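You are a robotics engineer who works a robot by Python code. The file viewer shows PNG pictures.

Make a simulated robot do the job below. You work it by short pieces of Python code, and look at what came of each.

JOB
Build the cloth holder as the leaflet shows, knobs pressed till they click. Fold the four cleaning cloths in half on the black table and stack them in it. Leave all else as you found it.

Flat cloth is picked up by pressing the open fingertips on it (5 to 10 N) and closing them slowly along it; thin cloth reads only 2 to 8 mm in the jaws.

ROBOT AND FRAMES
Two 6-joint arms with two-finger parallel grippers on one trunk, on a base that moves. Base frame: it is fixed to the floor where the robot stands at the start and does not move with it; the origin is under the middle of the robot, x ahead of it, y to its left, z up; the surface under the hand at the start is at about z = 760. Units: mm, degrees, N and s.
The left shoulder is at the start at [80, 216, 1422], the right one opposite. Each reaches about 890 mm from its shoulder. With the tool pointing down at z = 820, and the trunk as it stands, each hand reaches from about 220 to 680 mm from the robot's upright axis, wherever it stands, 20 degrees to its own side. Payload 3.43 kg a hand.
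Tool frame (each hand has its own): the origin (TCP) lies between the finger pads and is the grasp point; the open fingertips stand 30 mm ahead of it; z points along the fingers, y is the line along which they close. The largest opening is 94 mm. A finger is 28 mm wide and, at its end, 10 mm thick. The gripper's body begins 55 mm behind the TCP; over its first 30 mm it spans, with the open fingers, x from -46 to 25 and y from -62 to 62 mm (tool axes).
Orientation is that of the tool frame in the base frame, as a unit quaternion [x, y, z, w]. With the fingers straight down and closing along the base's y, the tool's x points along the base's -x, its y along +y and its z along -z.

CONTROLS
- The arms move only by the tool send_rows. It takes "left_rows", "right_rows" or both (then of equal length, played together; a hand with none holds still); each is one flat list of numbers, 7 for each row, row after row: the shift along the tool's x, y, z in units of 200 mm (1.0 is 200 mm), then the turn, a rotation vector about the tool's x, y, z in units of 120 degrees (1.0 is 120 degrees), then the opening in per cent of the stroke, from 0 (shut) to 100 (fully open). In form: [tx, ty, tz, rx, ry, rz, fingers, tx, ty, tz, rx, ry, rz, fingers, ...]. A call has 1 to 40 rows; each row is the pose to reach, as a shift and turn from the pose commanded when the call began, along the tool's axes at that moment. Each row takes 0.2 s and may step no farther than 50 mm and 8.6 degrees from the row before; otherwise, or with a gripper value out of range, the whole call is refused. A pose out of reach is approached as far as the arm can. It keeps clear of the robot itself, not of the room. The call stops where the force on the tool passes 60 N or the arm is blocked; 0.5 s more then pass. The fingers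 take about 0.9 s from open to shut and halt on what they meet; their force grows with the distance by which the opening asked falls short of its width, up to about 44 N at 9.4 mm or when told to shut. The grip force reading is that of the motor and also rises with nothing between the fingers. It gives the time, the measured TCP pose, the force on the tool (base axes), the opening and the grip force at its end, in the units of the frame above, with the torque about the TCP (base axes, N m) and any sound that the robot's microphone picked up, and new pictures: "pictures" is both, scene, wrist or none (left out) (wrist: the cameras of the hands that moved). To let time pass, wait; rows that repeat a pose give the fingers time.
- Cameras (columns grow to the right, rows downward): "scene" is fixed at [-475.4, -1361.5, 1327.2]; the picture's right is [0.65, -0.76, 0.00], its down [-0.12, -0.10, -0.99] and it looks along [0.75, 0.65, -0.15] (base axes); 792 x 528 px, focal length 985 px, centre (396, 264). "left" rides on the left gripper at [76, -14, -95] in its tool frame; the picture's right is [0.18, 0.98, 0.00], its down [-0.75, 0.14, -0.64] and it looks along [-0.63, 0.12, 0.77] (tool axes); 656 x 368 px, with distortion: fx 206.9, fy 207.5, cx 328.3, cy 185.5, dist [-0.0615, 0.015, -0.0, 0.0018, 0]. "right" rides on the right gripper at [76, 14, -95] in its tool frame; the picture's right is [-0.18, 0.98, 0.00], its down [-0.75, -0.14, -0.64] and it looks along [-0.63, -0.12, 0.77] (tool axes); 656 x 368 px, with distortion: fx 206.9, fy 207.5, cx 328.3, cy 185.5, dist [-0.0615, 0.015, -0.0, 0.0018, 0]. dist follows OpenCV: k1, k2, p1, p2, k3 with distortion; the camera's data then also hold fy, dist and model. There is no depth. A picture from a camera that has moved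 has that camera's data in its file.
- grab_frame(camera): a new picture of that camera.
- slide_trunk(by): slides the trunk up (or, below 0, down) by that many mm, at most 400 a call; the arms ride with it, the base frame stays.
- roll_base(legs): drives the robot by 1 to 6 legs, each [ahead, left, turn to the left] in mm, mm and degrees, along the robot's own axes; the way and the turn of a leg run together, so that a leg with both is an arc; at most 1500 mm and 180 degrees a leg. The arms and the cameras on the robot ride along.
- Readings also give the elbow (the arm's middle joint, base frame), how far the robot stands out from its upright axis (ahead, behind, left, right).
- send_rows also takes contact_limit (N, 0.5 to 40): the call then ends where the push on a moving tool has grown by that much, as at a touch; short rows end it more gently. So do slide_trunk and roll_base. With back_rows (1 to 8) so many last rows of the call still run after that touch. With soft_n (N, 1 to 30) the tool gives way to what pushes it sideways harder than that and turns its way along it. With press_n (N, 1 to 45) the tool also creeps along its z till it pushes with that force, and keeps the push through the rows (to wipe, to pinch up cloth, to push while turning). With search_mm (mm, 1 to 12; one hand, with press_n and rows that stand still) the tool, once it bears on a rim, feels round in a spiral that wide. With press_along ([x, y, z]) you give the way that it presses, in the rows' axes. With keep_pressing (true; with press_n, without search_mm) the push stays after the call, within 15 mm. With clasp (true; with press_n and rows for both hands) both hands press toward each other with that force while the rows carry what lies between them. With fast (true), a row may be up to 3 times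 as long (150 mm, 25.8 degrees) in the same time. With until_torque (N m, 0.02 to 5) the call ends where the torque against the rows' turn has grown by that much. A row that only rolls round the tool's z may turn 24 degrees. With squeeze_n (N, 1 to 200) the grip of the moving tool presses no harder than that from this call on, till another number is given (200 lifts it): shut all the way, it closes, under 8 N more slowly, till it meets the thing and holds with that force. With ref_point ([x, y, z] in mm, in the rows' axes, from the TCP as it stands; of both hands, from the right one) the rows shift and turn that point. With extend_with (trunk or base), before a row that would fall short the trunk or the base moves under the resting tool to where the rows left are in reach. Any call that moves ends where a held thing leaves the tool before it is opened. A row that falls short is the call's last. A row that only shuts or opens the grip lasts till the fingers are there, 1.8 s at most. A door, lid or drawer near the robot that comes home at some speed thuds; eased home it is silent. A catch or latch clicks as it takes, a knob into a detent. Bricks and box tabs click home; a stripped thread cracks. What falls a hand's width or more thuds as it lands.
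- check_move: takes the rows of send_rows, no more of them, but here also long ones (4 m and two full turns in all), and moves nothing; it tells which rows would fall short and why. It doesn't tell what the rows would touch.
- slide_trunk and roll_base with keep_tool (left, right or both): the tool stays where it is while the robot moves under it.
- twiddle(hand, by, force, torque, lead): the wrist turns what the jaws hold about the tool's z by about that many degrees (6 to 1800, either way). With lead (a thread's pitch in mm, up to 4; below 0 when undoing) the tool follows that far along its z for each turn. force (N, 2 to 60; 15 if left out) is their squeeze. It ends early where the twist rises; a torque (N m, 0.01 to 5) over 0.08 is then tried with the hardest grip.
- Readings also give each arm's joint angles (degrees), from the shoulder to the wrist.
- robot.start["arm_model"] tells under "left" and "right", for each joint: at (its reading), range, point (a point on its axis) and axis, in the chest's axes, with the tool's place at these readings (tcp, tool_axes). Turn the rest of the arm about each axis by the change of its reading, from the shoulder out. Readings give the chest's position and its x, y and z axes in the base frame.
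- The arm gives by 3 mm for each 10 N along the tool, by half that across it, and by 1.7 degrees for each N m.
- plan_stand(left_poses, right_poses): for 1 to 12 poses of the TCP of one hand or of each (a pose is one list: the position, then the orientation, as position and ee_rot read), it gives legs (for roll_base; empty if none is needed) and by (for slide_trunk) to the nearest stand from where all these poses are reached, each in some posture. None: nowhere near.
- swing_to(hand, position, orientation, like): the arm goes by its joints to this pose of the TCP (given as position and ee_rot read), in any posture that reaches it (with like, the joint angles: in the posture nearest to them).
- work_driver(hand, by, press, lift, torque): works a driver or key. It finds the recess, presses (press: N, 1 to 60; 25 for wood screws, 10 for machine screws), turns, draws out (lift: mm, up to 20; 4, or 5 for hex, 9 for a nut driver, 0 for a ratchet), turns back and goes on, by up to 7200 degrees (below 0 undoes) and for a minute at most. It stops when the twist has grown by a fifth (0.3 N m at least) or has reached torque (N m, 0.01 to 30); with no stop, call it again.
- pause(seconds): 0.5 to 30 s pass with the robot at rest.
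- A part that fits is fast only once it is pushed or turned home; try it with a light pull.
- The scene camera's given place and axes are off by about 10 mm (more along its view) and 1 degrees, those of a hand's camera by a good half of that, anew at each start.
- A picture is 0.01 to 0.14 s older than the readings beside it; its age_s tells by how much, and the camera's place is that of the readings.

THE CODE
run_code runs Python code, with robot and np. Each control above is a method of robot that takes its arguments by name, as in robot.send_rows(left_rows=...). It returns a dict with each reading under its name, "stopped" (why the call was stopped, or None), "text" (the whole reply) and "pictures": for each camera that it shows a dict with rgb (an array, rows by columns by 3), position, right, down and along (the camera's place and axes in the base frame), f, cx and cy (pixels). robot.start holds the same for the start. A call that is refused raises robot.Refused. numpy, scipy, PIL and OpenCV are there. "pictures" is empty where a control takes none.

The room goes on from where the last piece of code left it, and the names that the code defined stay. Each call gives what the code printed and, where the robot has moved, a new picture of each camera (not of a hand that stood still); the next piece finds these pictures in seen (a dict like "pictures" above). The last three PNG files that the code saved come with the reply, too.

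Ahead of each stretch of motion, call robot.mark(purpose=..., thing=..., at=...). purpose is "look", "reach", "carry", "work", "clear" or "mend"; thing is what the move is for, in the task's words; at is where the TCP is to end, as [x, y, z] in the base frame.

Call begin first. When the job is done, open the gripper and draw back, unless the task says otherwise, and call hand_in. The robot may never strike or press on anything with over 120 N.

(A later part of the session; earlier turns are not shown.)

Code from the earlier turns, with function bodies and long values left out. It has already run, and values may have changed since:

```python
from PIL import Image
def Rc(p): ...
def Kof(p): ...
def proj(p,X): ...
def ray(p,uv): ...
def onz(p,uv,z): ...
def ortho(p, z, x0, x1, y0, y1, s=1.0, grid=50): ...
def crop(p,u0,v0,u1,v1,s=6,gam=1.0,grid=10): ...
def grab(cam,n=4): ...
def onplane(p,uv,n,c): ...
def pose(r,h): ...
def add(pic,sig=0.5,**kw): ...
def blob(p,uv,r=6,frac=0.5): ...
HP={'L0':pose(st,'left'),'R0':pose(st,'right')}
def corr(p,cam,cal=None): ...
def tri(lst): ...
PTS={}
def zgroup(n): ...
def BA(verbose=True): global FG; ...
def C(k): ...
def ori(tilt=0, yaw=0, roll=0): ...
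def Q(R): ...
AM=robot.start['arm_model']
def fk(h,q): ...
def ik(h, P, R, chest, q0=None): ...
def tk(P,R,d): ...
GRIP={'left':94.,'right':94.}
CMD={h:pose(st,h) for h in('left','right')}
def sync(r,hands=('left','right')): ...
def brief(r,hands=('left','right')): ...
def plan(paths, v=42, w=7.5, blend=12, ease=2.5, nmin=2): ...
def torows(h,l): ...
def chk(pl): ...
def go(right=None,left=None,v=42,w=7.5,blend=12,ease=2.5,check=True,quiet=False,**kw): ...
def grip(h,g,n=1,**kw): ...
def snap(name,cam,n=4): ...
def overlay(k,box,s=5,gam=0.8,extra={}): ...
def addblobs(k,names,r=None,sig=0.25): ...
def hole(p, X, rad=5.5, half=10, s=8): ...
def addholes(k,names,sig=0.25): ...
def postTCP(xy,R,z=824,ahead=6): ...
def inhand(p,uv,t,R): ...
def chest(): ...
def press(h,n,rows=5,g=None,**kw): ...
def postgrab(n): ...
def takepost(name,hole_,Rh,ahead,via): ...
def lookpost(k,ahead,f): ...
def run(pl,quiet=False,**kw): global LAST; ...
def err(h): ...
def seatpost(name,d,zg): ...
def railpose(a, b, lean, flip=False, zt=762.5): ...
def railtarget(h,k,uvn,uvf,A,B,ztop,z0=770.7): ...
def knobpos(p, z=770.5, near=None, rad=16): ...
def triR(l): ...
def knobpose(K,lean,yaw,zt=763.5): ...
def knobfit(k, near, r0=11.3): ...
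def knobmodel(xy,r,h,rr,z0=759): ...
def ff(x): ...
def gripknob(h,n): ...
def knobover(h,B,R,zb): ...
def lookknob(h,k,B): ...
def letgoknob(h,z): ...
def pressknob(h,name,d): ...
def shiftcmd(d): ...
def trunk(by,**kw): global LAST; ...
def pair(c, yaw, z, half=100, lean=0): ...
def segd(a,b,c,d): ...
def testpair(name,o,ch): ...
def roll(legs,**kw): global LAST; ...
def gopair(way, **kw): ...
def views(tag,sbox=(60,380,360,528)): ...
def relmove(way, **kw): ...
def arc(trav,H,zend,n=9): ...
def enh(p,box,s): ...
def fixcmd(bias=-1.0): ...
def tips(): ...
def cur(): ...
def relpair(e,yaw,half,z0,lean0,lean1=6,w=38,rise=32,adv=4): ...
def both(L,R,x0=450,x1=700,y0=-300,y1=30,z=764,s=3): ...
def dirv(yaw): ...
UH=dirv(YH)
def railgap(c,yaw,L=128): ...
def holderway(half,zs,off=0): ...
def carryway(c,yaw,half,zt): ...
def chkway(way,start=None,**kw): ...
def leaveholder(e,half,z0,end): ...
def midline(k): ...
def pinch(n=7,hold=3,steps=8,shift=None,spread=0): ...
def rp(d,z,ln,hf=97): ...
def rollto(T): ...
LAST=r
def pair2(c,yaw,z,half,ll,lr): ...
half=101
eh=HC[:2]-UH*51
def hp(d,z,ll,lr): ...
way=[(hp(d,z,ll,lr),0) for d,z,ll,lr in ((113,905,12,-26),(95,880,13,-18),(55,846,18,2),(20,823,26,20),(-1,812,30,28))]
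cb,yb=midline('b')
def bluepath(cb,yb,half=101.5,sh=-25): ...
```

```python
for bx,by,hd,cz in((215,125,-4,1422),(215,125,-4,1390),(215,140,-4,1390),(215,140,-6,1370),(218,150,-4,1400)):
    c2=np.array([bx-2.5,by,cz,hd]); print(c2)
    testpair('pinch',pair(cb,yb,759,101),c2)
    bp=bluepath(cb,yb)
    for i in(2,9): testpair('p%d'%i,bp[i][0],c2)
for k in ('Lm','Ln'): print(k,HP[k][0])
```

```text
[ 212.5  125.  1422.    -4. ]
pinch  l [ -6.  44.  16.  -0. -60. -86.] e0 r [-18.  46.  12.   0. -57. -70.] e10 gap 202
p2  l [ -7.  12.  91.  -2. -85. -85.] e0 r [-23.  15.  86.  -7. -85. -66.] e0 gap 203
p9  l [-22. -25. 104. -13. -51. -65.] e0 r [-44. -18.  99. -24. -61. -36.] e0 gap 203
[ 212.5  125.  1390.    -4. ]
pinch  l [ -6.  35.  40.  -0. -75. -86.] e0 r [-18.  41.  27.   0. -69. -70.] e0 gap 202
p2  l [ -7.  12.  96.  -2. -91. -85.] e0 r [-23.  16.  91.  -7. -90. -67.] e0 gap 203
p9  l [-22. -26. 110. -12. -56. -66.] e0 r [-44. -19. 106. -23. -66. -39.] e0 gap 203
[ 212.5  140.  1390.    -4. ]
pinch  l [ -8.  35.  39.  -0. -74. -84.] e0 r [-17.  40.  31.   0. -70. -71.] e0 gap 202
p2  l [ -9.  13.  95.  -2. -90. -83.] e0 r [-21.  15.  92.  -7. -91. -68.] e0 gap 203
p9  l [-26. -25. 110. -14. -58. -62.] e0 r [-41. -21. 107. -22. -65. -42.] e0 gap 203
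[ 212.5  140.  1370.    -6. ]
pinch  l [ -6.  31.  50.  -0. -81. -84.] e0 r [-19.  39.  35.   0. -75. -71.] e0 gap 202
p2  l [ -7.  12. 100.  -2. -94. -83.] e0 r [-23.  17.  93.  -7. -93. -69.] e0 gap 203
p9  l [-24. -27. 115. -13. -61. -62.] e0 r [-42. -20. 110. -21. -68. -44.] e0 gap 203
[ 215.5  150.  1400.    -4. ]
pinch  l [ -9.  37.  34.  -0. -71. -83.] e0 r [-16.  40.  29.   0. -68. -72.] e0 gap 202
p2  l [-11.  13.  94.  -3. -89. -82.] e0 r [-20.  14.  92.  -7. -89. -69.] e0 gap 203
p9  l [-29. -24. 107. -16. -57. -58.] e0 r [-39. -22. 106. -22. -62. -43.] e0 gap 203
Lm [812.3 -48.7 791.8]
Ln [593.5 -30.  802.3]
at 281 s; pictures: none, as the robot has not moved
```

```python
def shelfgap(o,c2):
    out=[]
    for h in o:
        q0=np.array(AM[h]['at']); q0[6]=-90
        q,e_,el,w=ik(h,*o[h],c2,q0)
        pts=[el+(w-el)*s for s in np.linspace(0,1,30)]+[w+(o[h][0]-w)*s for s in np.linspace(0,.5,10)]
        best=1e9
        for p in pts:
            dx=max(0,750+0.062*p[1]-p[0]); dz=max(0,1162-p[2],p[2]-1400)
            best=min(best,np.hypot(dx,dz))
        out.append('%s gap %.0f wrist %s'%(h[0],best,w.round(0)))
    return out
cg=np.array([601,-133.1])+dirv(-4.2)*204
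print('green')
for d,z,ln in((0,759,0),(0,800,2),(-10,850,10),(-34,886,18),(-66,893,20)): print(d,shelfgap(pair(cg+dirv(-4.2)*d,-4.2,z,101,ln),np.array([185.8,-149.7,1321.6,-12.5])))
print('blue')
c2=np.array([212.5,140,1380,-4.])
print(shelfgap(pair(cb,yb,759,101),c2))
for o,g in bluepath(cb,yb)[:5]: print(shelfgap(o,c2))
```

```text
green
0 ['l gap 164 wrist [812. -47. 994.]', 'r gap 133 wrist [ 797. -249.  994.]']
0 ['l gap 127 wrist [ 804.  -47. 1035.]', 'r gap 119 wrist [ 789. -248. 1035.]']
-10 ['l gap 81 wrist [ 761.  -44. 1081.]', 'r gap 81 wrist [ 746. -245. 1081.]']
-34 ['l gap 67 wrist [ 706.  -39. 1109.]', 'r gap 69 wrist [ 691. -241. 1110.]']
-66 ['l gap 95 wrist [ 666.  -37. 1114.]', 'r gap 97 wrist [ 651. -238. 1114.]']
blue
['l gap 135 wrist [832. 241. 994.]', 'r gap 131 wrist [811.  40. 994.]']
['l gap 117 wrist [ 823.  242. 1035.]', 'r gap 115 wrist [ 802.   40. 1035.]']
['l gap 81 wrist [ 781.  246. 1081.]', 'r gap 81 wrist [ 760.   44. 1081.]']
['l gap 66 wrist [ 725.  250. 1109.]', 'r gap 72 wrist [ 704.   48. 1110.]']
['l gap 96 wrist [ 681.  242. 1116.]', 'r gap 104 wrist [ 659.   40. 1116.]']
['l gap 127 wrist [ 650.  235. 1109.]', 'r gap 134 wrist [ 629.   33. 1109.]']
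at 281 s; pictures: none, as the robot has not moved
```

```python
def rollto(T):
    b=np.array(LAST['robot x, y, heading']); d=np.array(T[:2])-b[:2]; th=(T[2]-b[2]) if len(T)>2 else 0.0
    k=1 if abs(th)<1e-6 else np.radians(th/2)/np.sin(np.radians(th/2))
    a=dirv(b[2]+th/2); l=dirv(b[2]+th/2+90)
    return roll([[float(d@a*k),float(d@l*k),float(th)]])
pl=leaveholder(eh-UH*1,101,812,[pair([565,-215],-48,925,100,8),pair([610,-165],-15,955,100,10)])
t=chk(pl); print(len(pl['left']),t[:400])
if 'every row' in t:
    robot.mark(purpose='clear',thing='folded yellow cleaning cloth',at=[float(x) for x in pl['right'][-1][0]])
    run(pl); fixcmd()
    L,R,S=views('y13',(200,380,500,528))
```

```text
19 every row is in reach
left [630.4 -66.6 983.5] F [ 1.6 -0.3 -2.5] w 38.1 g 0.0 J [ -8.  -7.   0. 116.  -1. -99. -85.]
right [ 578.6 -259.8  983.8] F [ 2.6 -1.2  1. ] w 38.1 g 0.0 J [ -32.    0.    0.  109.   -5. -101.  -57.]
time_s: 285.5 | left joints allow a turn about the tool's z of: [80.0, -250.0] | right joints allow a turn about the tool's z of: [220.0, -110.0] | robot x, y, heading: [187.0, -142.1, -12.8] | chest position: [184.2, -141.6, 1479.9]
at 286 s; pictures: scene, right, left, a.png, b.png
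```

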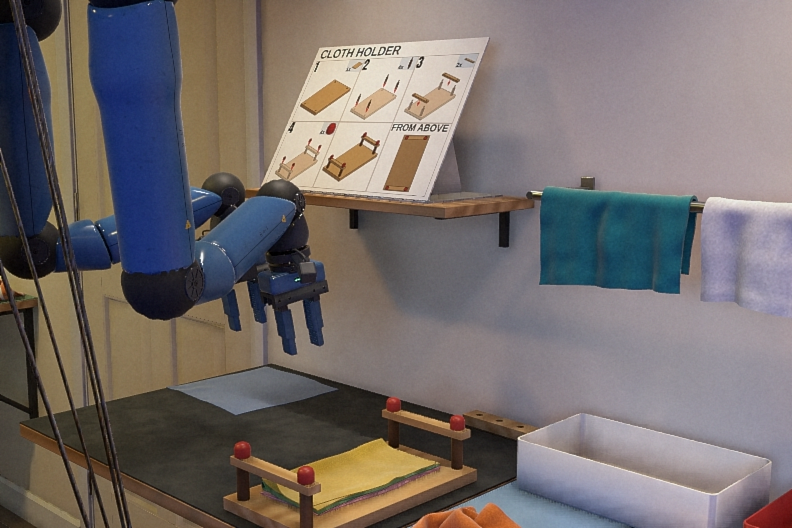

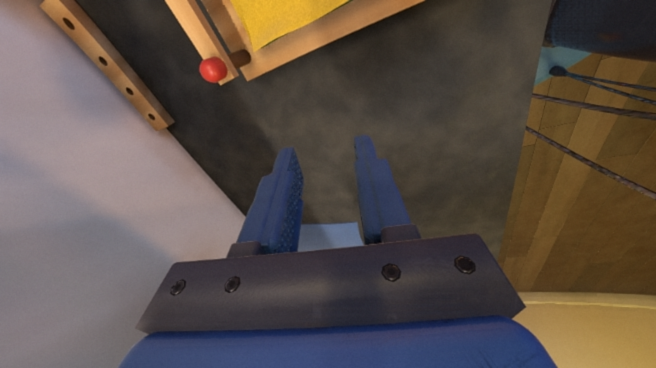

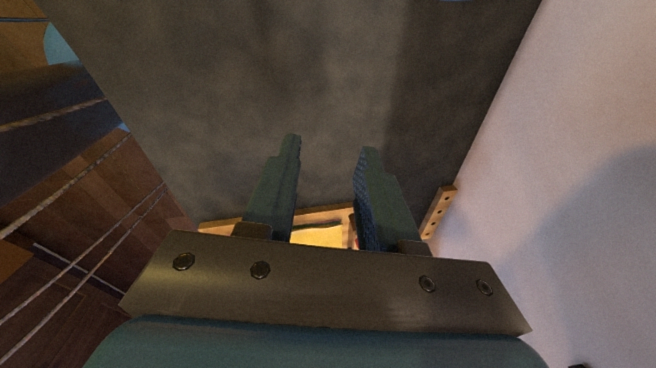

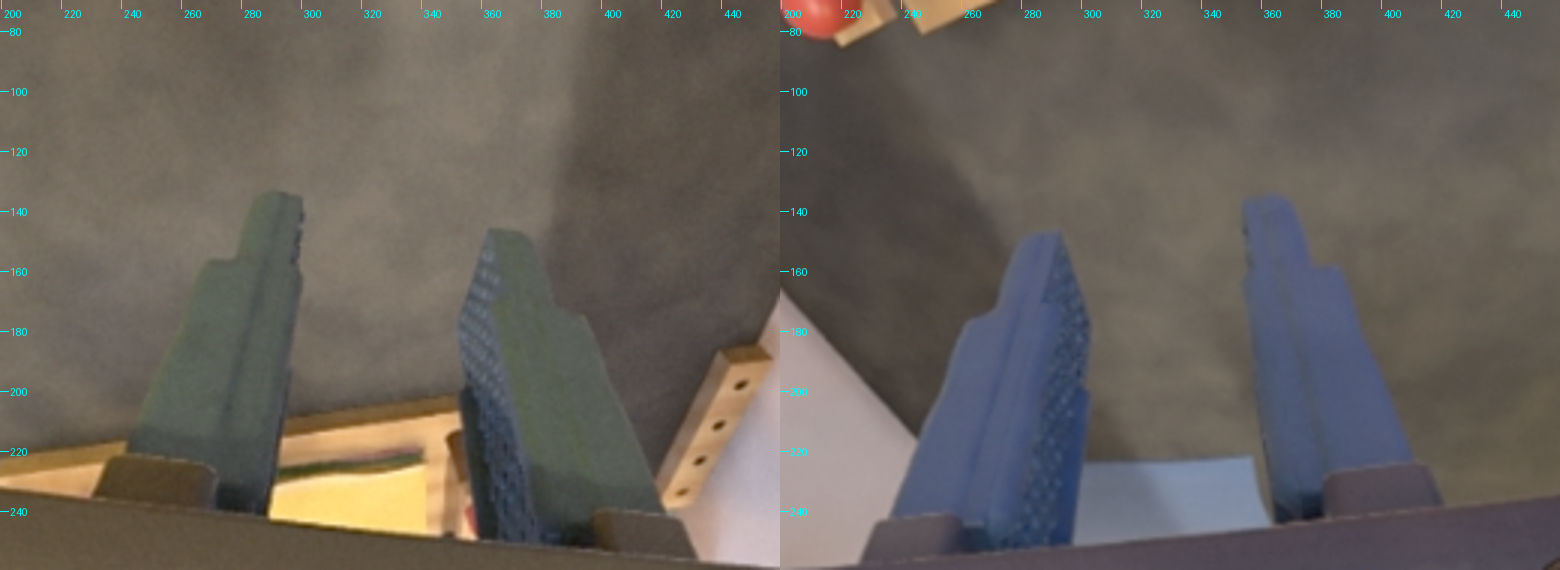

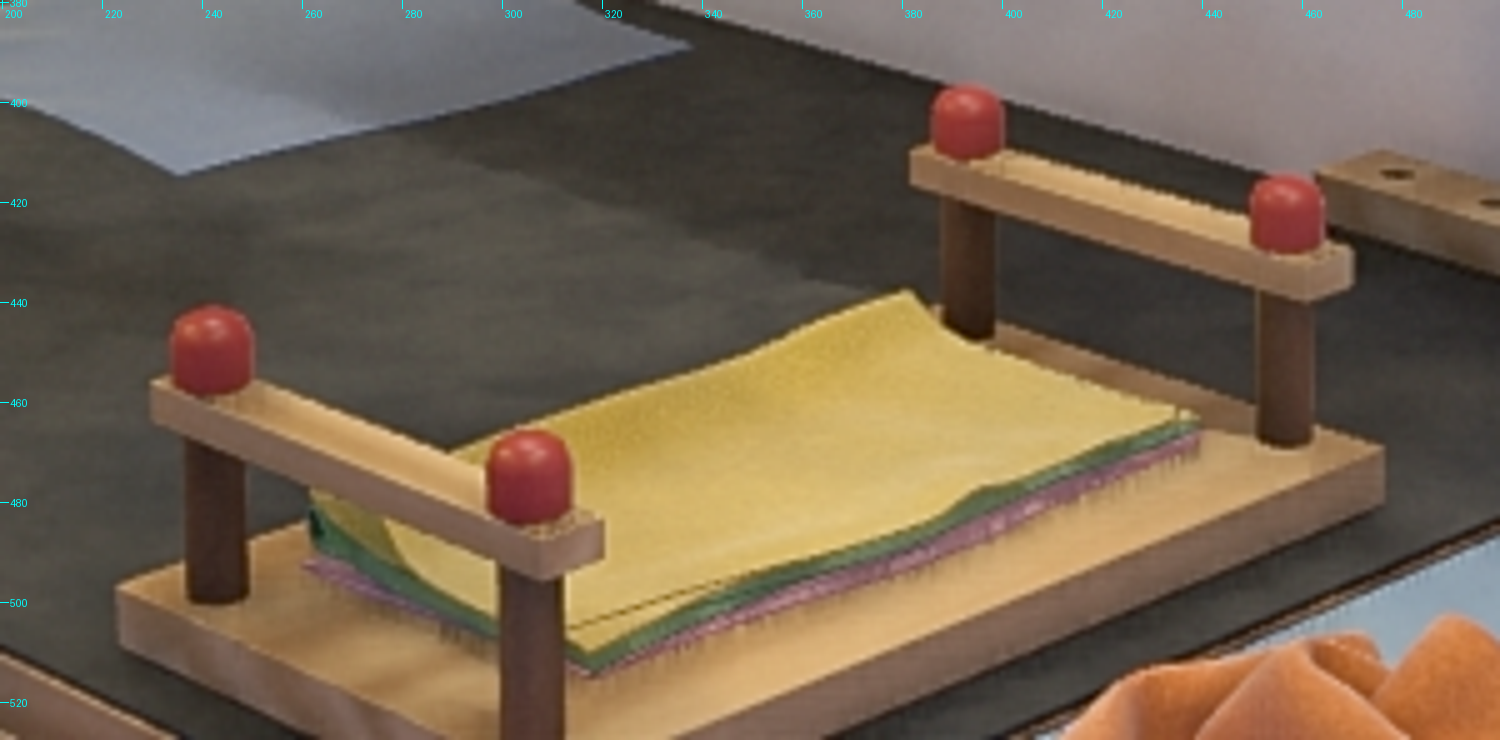

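```python
robot.mark(purpose='reach',thing='blue cleaning cloth',at=[float(x) for x in pair([637,182],-6,855,100,10)['right'][0]])
r=rollto([212,138,-4])
r=trunk(-100)
fixcmd(); print(cur())
L,R,S=views('b0',(80,320,380,468))
both(L,R,660,990,-30,310,761.5,2.5)
```

```text
left [633.2 278.2 984.4] F [-1.7  1.4 -2.2] w 38.1 g 0.0 J [ -8.  -7.   0. 116.  -1. -99. -85.]
right [614.6  79.1 983.6] F [ 0.9  0.5 -0.7] w 38.1 g 0.0 J [ -32.    0.    0.  109.   -5. -101.  -57.]
time_s: 288.0 | robot x, y, heading: [206.3, 128.8, -3.2] | chest position: [206.2, 129.5, 1479.9]
left off by [-0.7  1.1 -0.1] [-0.07, 0.02, -0.19]
right off by [-0.1  1.1 -1.2] [0.41, 0.15, -0.08]
left [633.5 280.3 884.9] F [-1.4  1.7  0.4] w 38.1 g 0.1 J [ -8.  -7.   0. 116.  -1. -99. -85.]
right [615.   81.3 884.6] F [ 0.9  0.5 -1.2] w 38.1 g 0.1 J [ -32.    0.    0.  109.   -5. -101.  -57.]
time_s: 289.7 | robot x, y, heading: [206.3, 128.8, -3.2] | chest position: [206.4, 132.8, 1380.1]
left off by [-0.4  3.2  0.2] [-0.16, -0.07, -0.12]
right off by [ 0.3  3.3 -0.4] [0.25, 0.16, -0.09]
(array([629.4, 180.3, 856.2]), np.float64(-5.311226484482518), np.float64(99.92903732149132))
at 290 s; pictures: scene, right, left, a.png, b.png, c.png
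```

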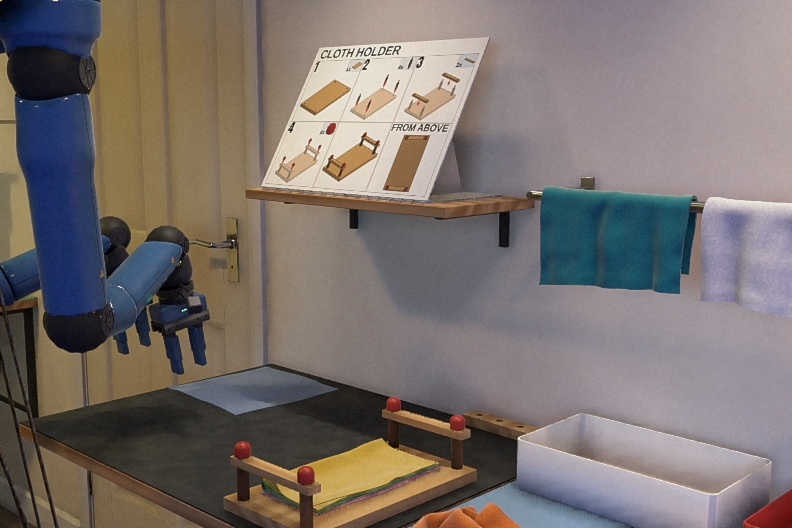

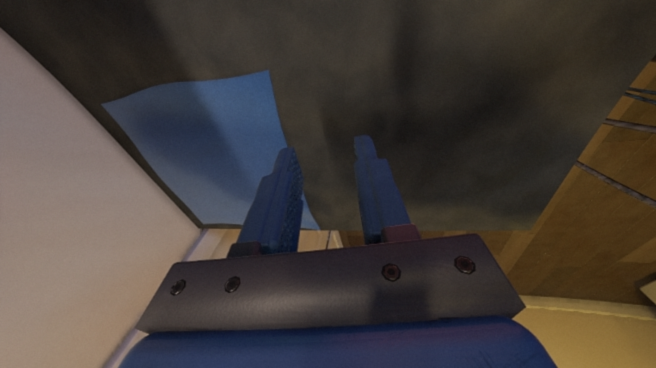

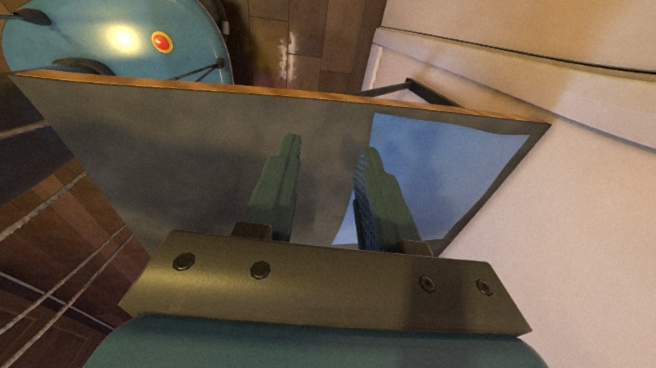

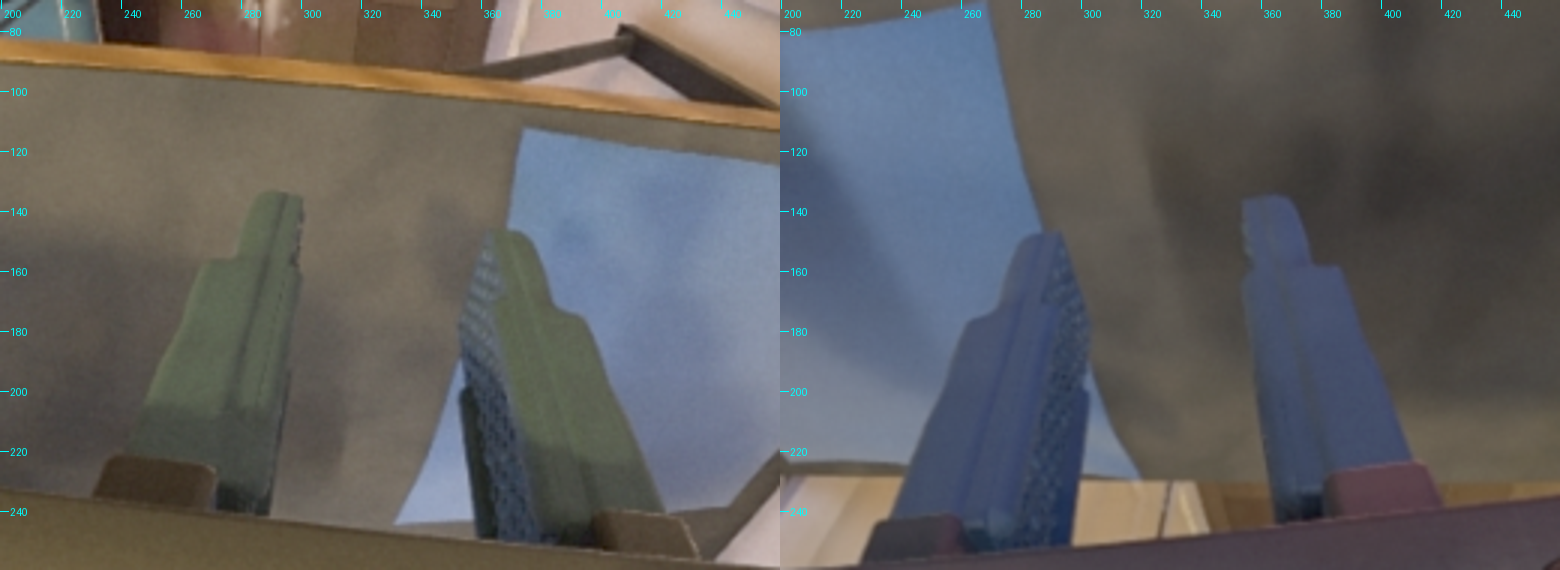

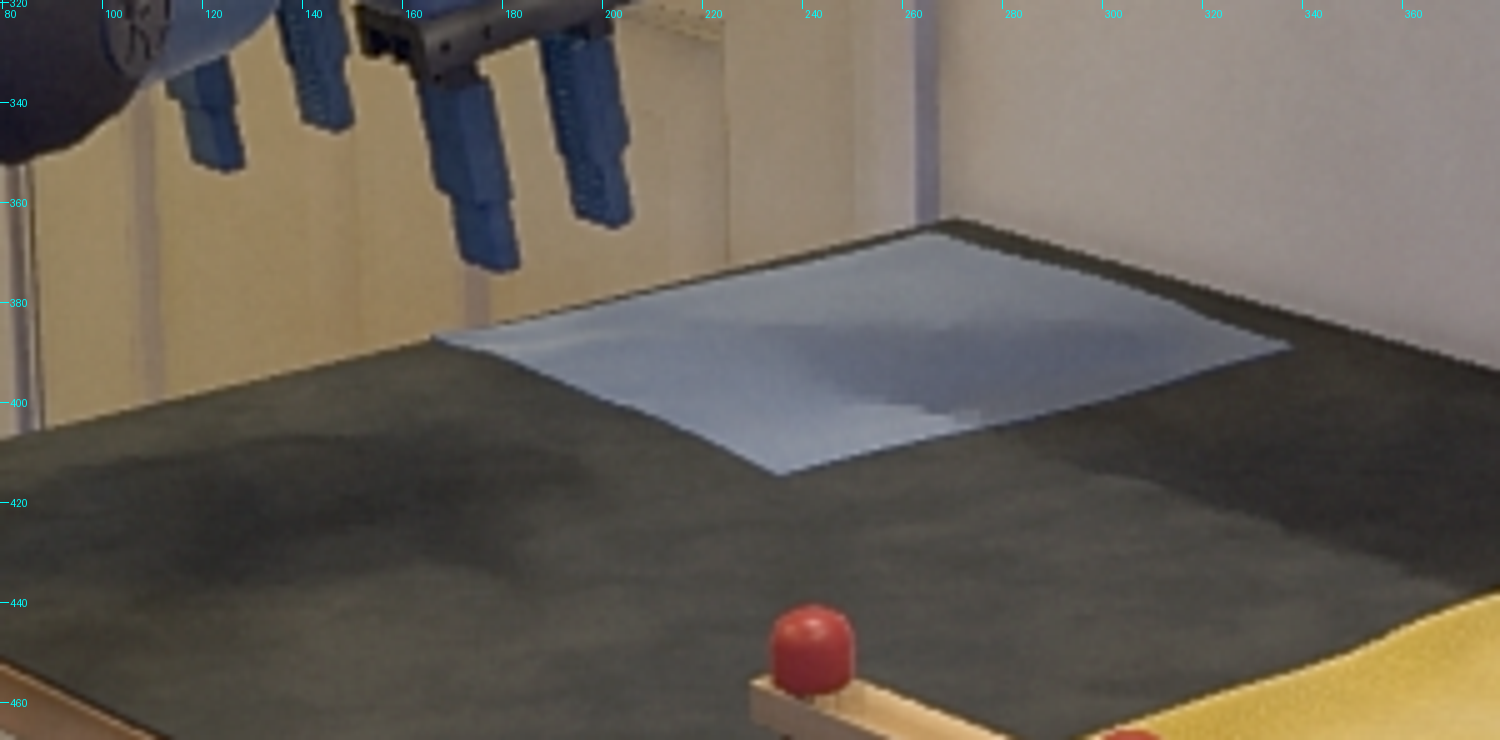

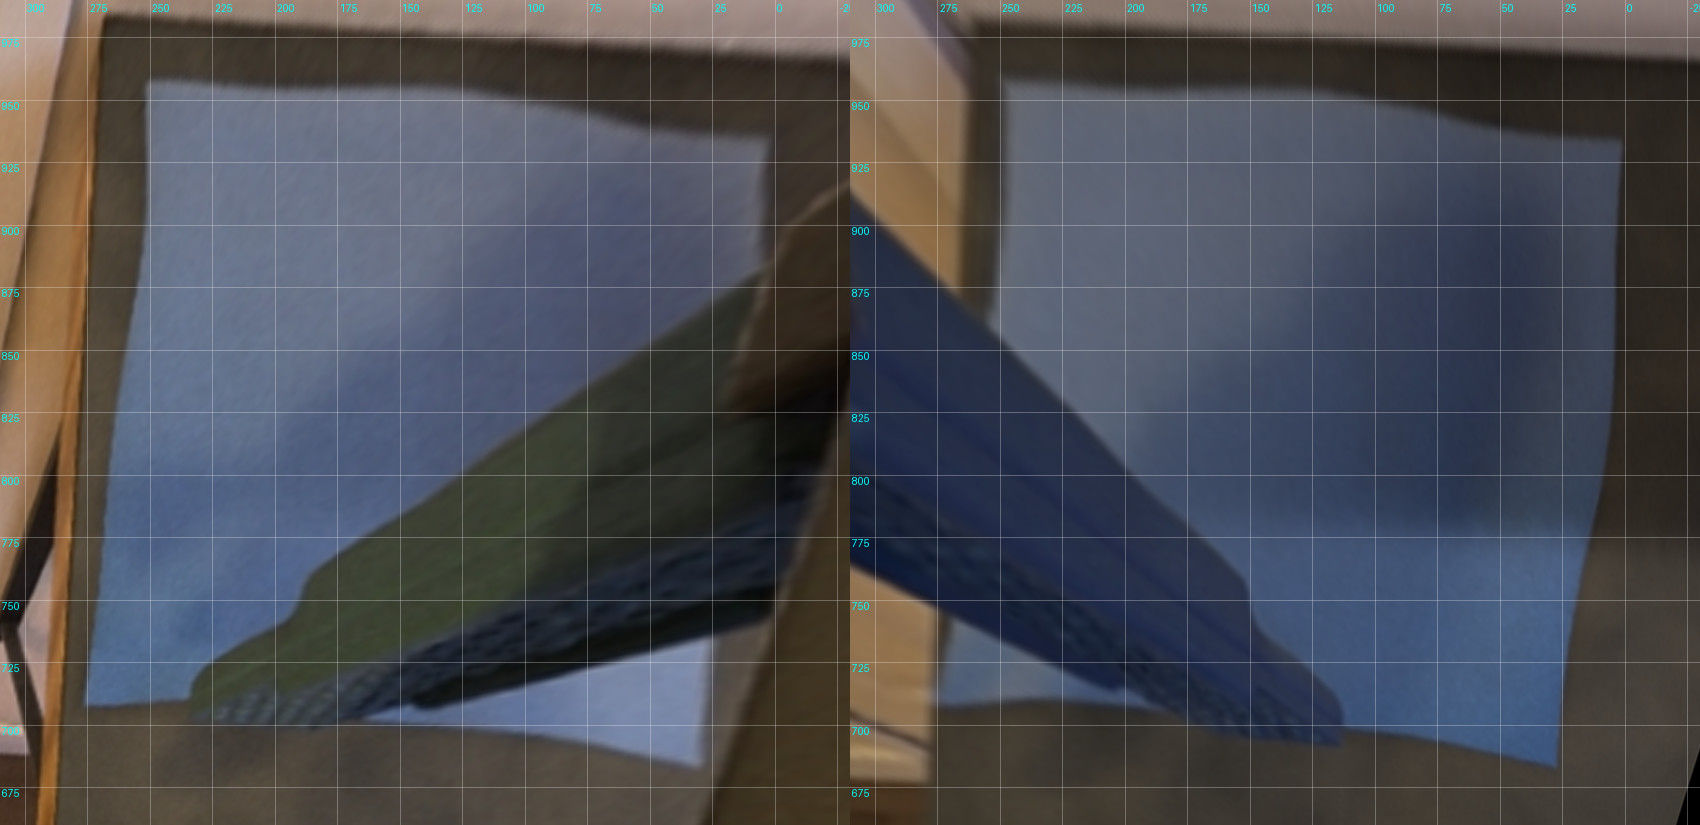

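```python
def pinch(n=7,hold=3,shift=None,spread=0,gs=(34,29,24,19,14,0,0)):
    pl={}; T=tips(); nn=(T['left']-T['right']); nn[2]=0; nn/=np.linalg.norm(nn)
    for h,s in(('left',1),('right',-1)):
        t,R=CMD[h]; g0=GRIP[h]; sh=(np.zeros(3) if shift is None else shift)+nn*s*spread
        pl[h]=[(t,R,g0)]*hold+[(t+sh*(1-g/g0)*(0.85 if i<len(gs)-1 else 1),R,g) for i,g in enumerate(gs)]
    r=run(pl,press_n=n)
    for h in pl: CMD[h]=(CMD[h][0]+CMD[h][1][:,2]*n*0.25,CMD[h][1])
    return r
cb=np.array([821.1,135.]); yb=-5.9; u=dirv(yb); u3=np.r_[u,0]
way=[(pair(cb-u*60+[0,8],yb,825,100,5),40),(pair(cb,yb,795,100),40),(pair(cb,yb,765,100),40)]
for o,g in way: print(shelfgap(o,chest()))
robot.mark(purpose='reach',thing='blue cleaning cloth',at=[float(x) for x in way[-1][0]['right'][0]])
gopair(way,v=32,ease=3)
err('left'); err('right')
robot.mark(purpose='work',thing='blue cleaning cloth',at=[float(x) for x in pair(cb,yb,760,102)['right'][0]])
r=pinch(8,spread=2)
print(tips(),cur())
L,R,S=views('b1',(80,320,380,468))
```

```text
['l gap 104 wrist [ 751.  251. 1059.]', 'r gap 105 wrist [ 731.   52. 1059.]']
['l gap 114 wrist [ 831.  234. 1030.]', 'r gap 113 wrist [ 811.   35. 1030.]']
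['l gap 129 wrist [ 831.  234. 1000.]', 'r gap 127 wrist [ 811.   35. 1000.]']
left [831.4 233.7 793.2] F [0.  0.7 2.3] w 38.1 g 0.0 J [ -8.  36.   0.  40.   0. -76. -84.]
right [810.3  35.3 792.4] F [0.5 0.6 2.6] w 40.9 g 0.1 J [-16.  39.   0.  35.   0. -74. -71.]
time_s: 292.4 | left joints allow a turn about the tool's z of: [80.0, -250.0] | right joints allow a turn about the tool's z of: [240.0, -100.0] | robot x, y, heading: [206.2, 128.8, -3.2] | chest position: [206.6, 132.9, 1380.2]
left off by [ 0.  -0.8 -1.8] [-0.16, 0.01, -0.18]
right off by [-0.5 -0.2 -2.6] [0.17, 0.15, -0.26]
left [831.3 233.8 791.4] F [-3.  -3.   9.9] w 1.8 g 42.4 J [ -8.  37.   0.  38.   0. -75. -84.]
right [812.2  35.5 792.2] F [2.5 2.5 7.3] w 2.4 g 43.9 J [-16.  40.   0.  33.   0. -73. -71.]
time_s: 295.6 | left joints allow a turn about the tool's z of: [80.0, -250.0] | right joints allow a turn about the tool's z of: [240.0, -100.0] | robot x, y, heading: [206.3, 128.8, -3.2] | chest position: [204.1, 132.8, 1380.2]
{'left': array([831.3, 233.8, 759.4]), 'right': array([812.2,  35.5, 760.2])} (array([821.8, 134.7, 759.8]), np.float64(-5.501683823811291), np.float64(99.60886004768854))
at 296 s; pictures: scene, right, left, a.png, b.png
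```

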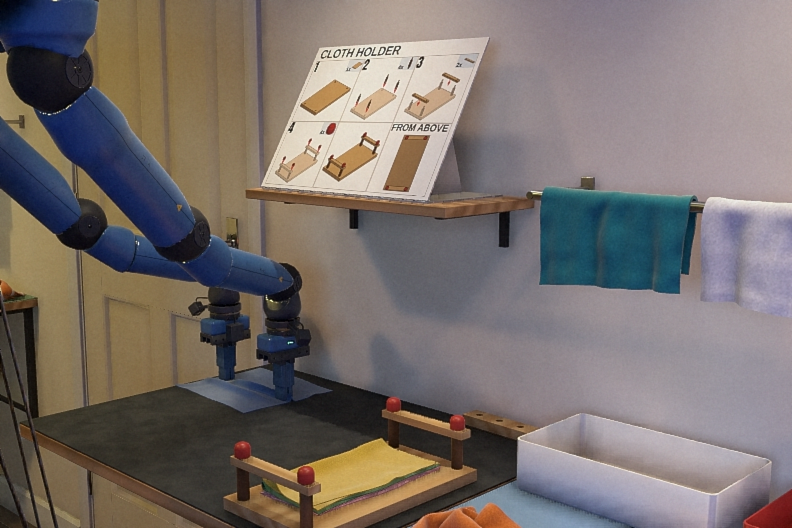

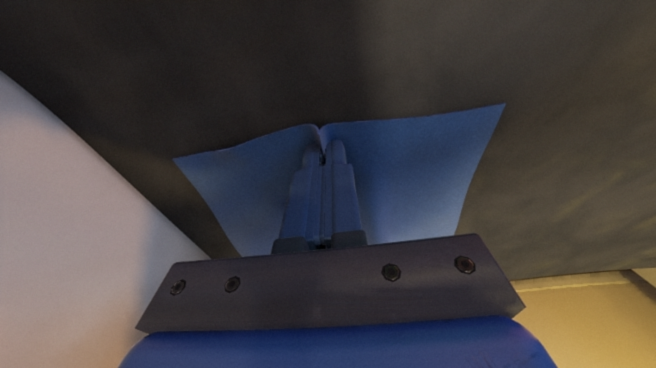

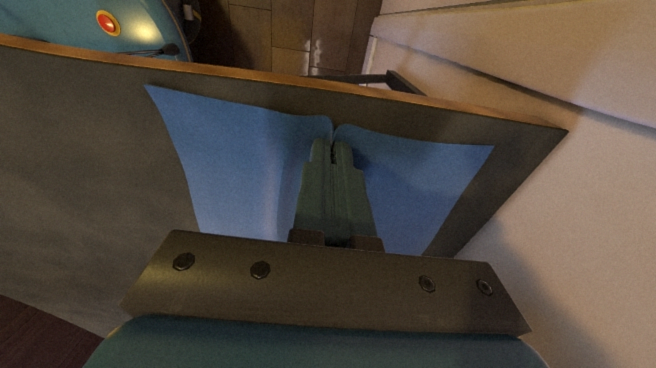

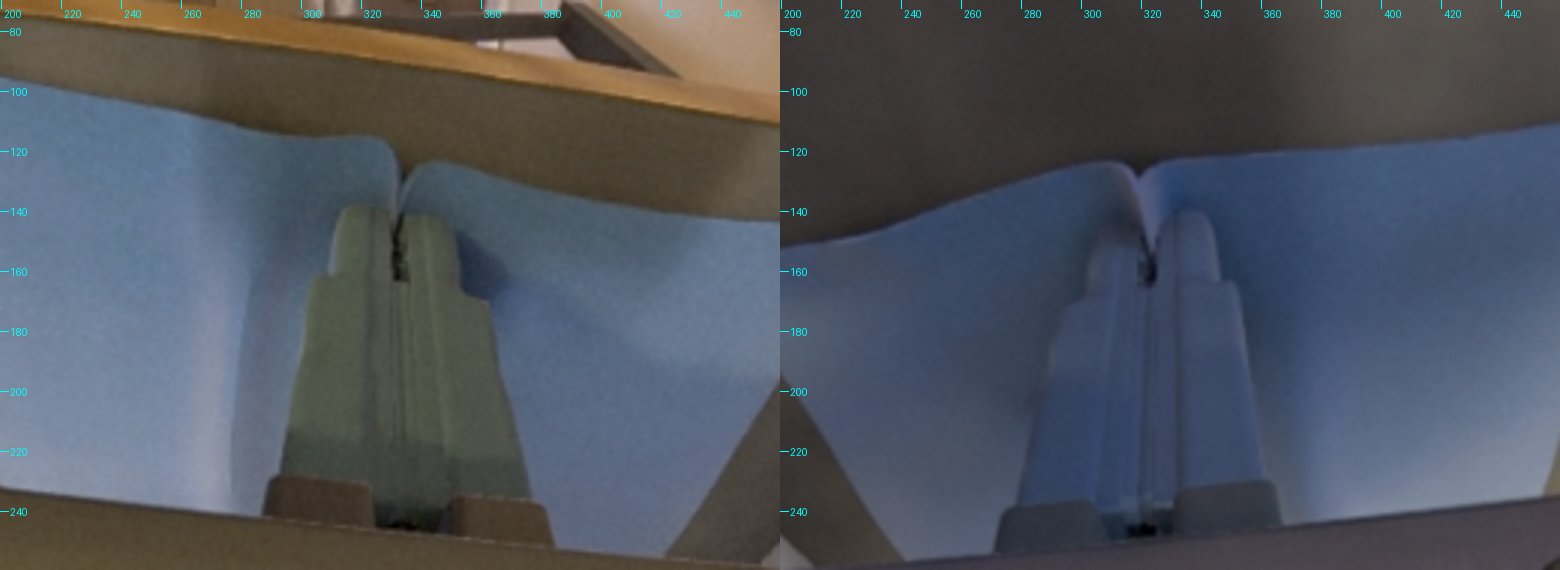

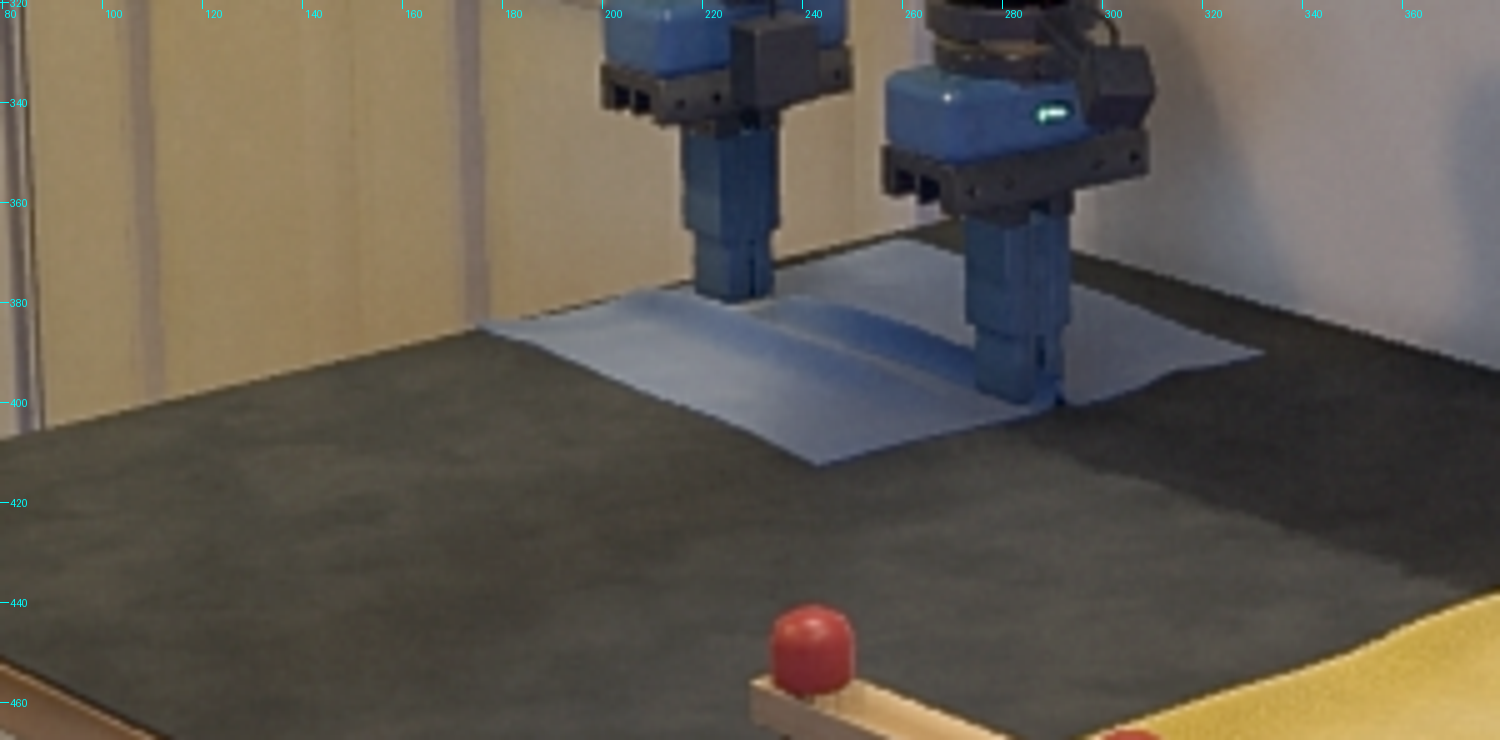

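```python
R=snap('Rb2','right',6); S=snap('Sb2','scene',8); L=snap('Lb2','left',6)
a=crop(L,290,105,375,180,9,0.6,10); b=crop(R,280,105,365,180,9,0.6,10); im=Image.new('RGB',(a.size[0]*2,a.size[1])); im.paste(a,(0,0)); im.paste(b,(a.size[0],0)); im.save('a.png')
crop(S,190,355,310,420,12,0.6,10).save('b.png')
both(L,R,660,990,-30,310,761.5,2.5)
```

```text
at 296 s; pictures: a.png, b.png, c.png
```

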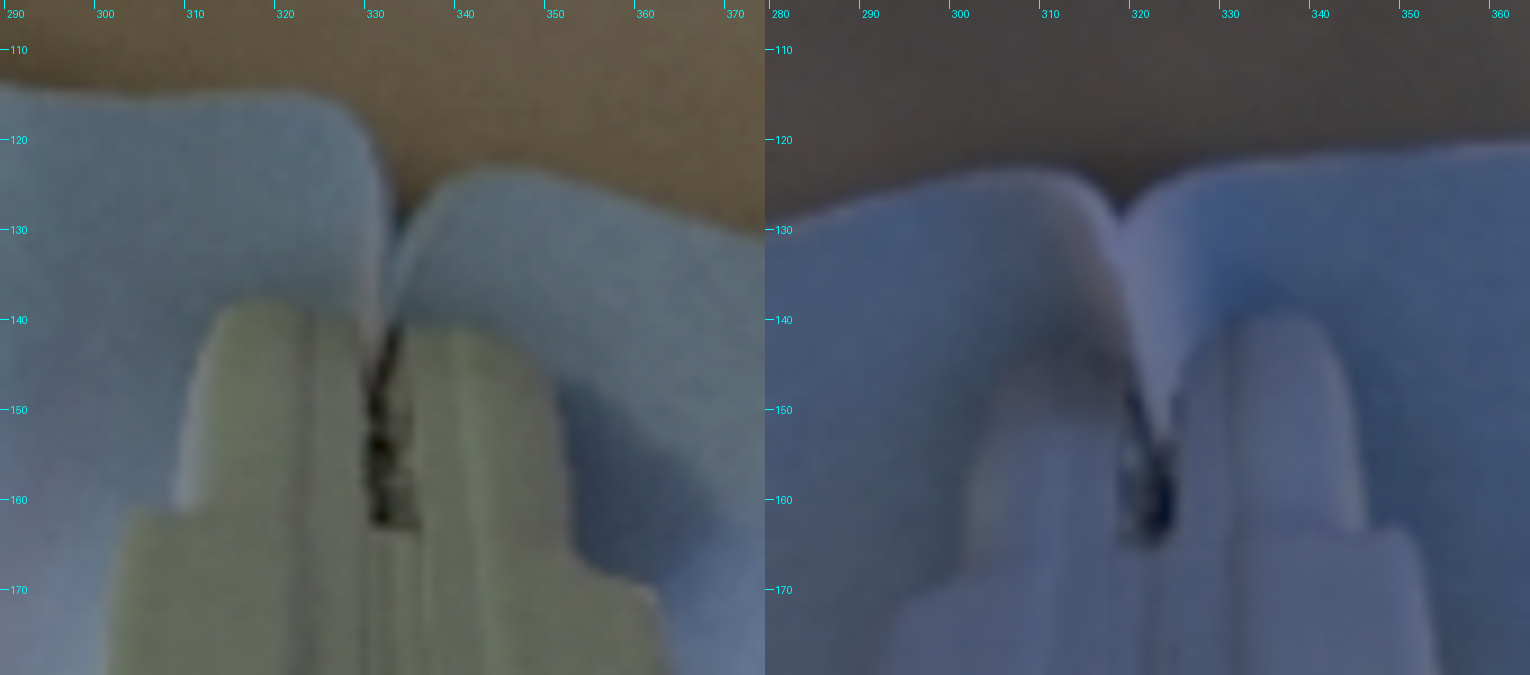

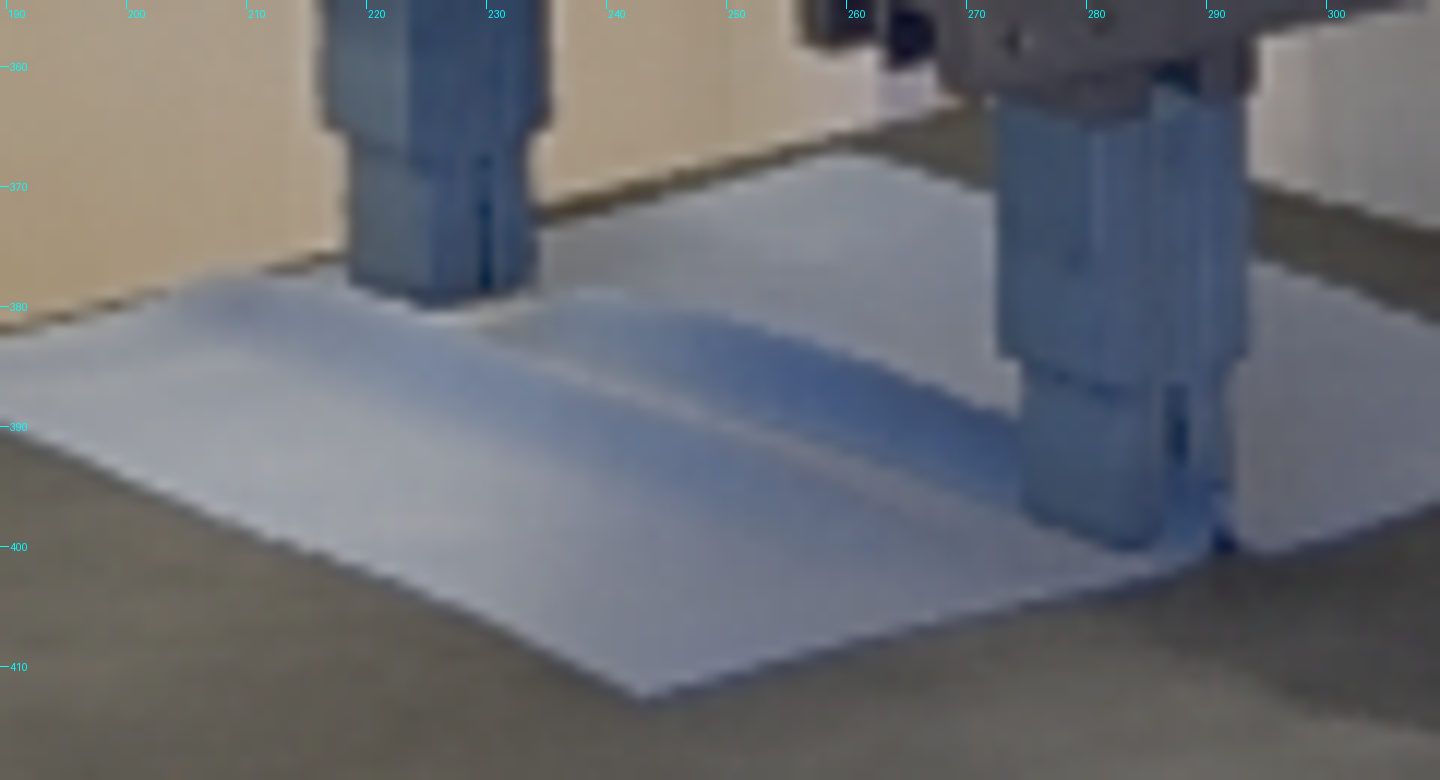

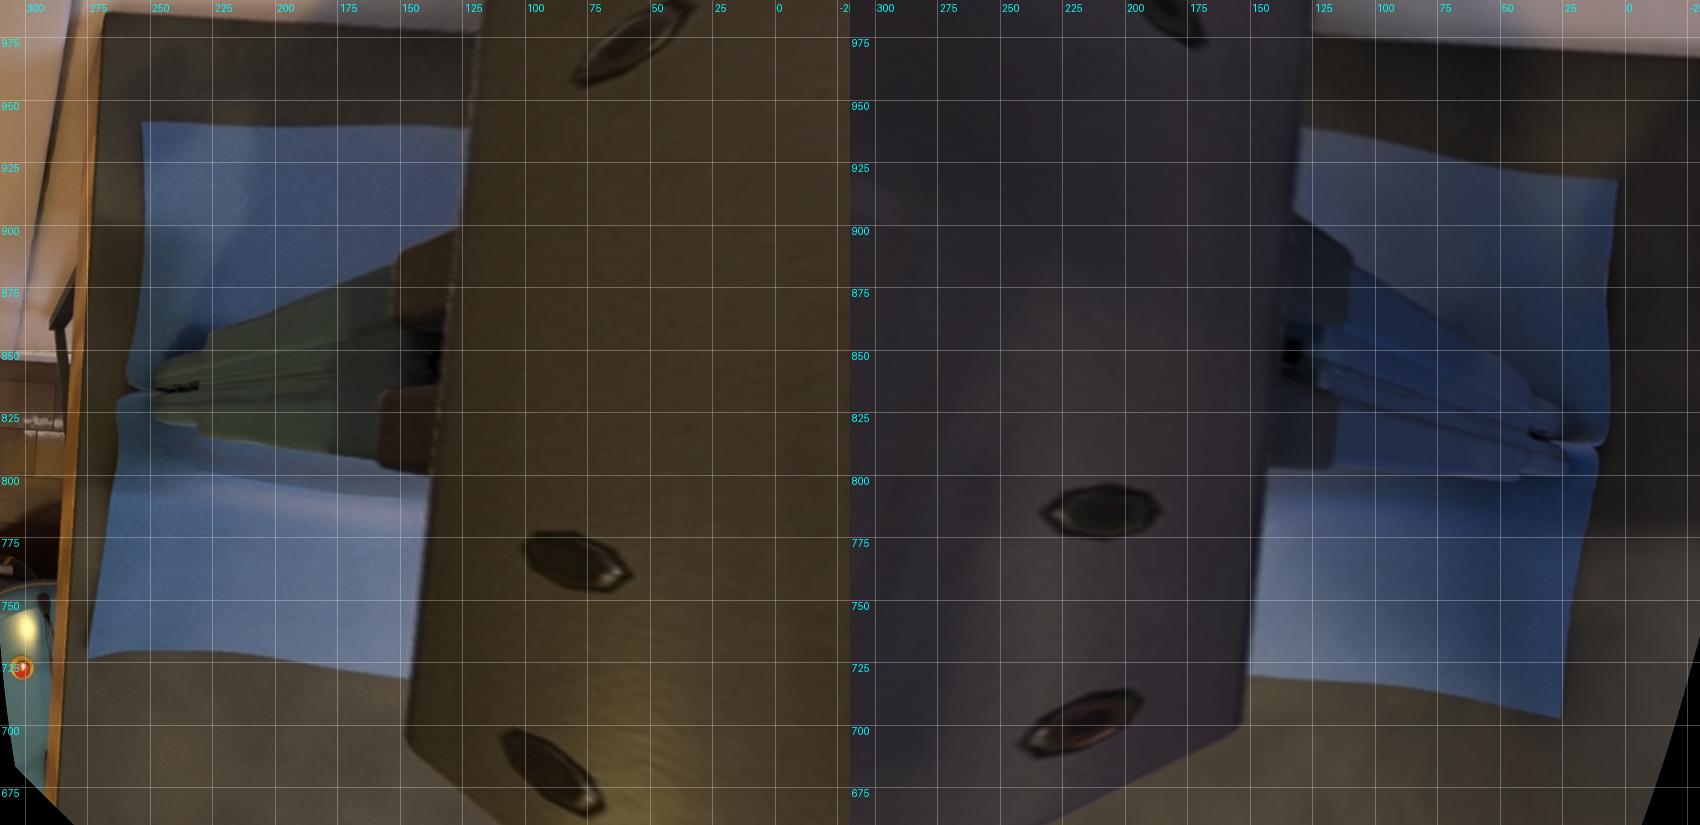

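```python
c,_,_=cur(); half=101; cb2=c[:2].copy()
way=[(pair(cb2,yb,790,half,1),0)]
robot.mark(purpose='work',thing='fold the blue cleaning cloth',at=[float(x) for x in way[-1][0]['right'][0]])
gopair(way,v=14,ease=1.5)
err('left'); err('right')
L,R,S=views('b3',(150,320,350,428))
```

```text
left [831.2 235.7 816.6] F [-1.3 -3.2 -1.5] w 1.8 g 42.2 J [ -8.  33.   0.  50.   0. -82. -85.]
right [809.3  34.2 817. ] F [ 1.9  4.  -0.8] w 2.4 g 44.2 J [-16.  34.   0.  48.   0. -81. -71.]
time_s: 297.0 | left joints allow a turn about the tool's z of: [80.0, -250.0] | right joints allow a turn about the tool's z of: [240.0, -100.0] | robot x, y, heading: [206.3, 128.8, -3.2] | chest position: [206.8, 132.9, 1380.1]
left off by [-0.4  0.5 -3.4] [-0.6, -0.11, -0.27]
right off by [-1.5 -0.  -3. ] [0.46, 0.08, -0.1]
at 297 s; pictures: scene, right, left, a.png, b.png
```

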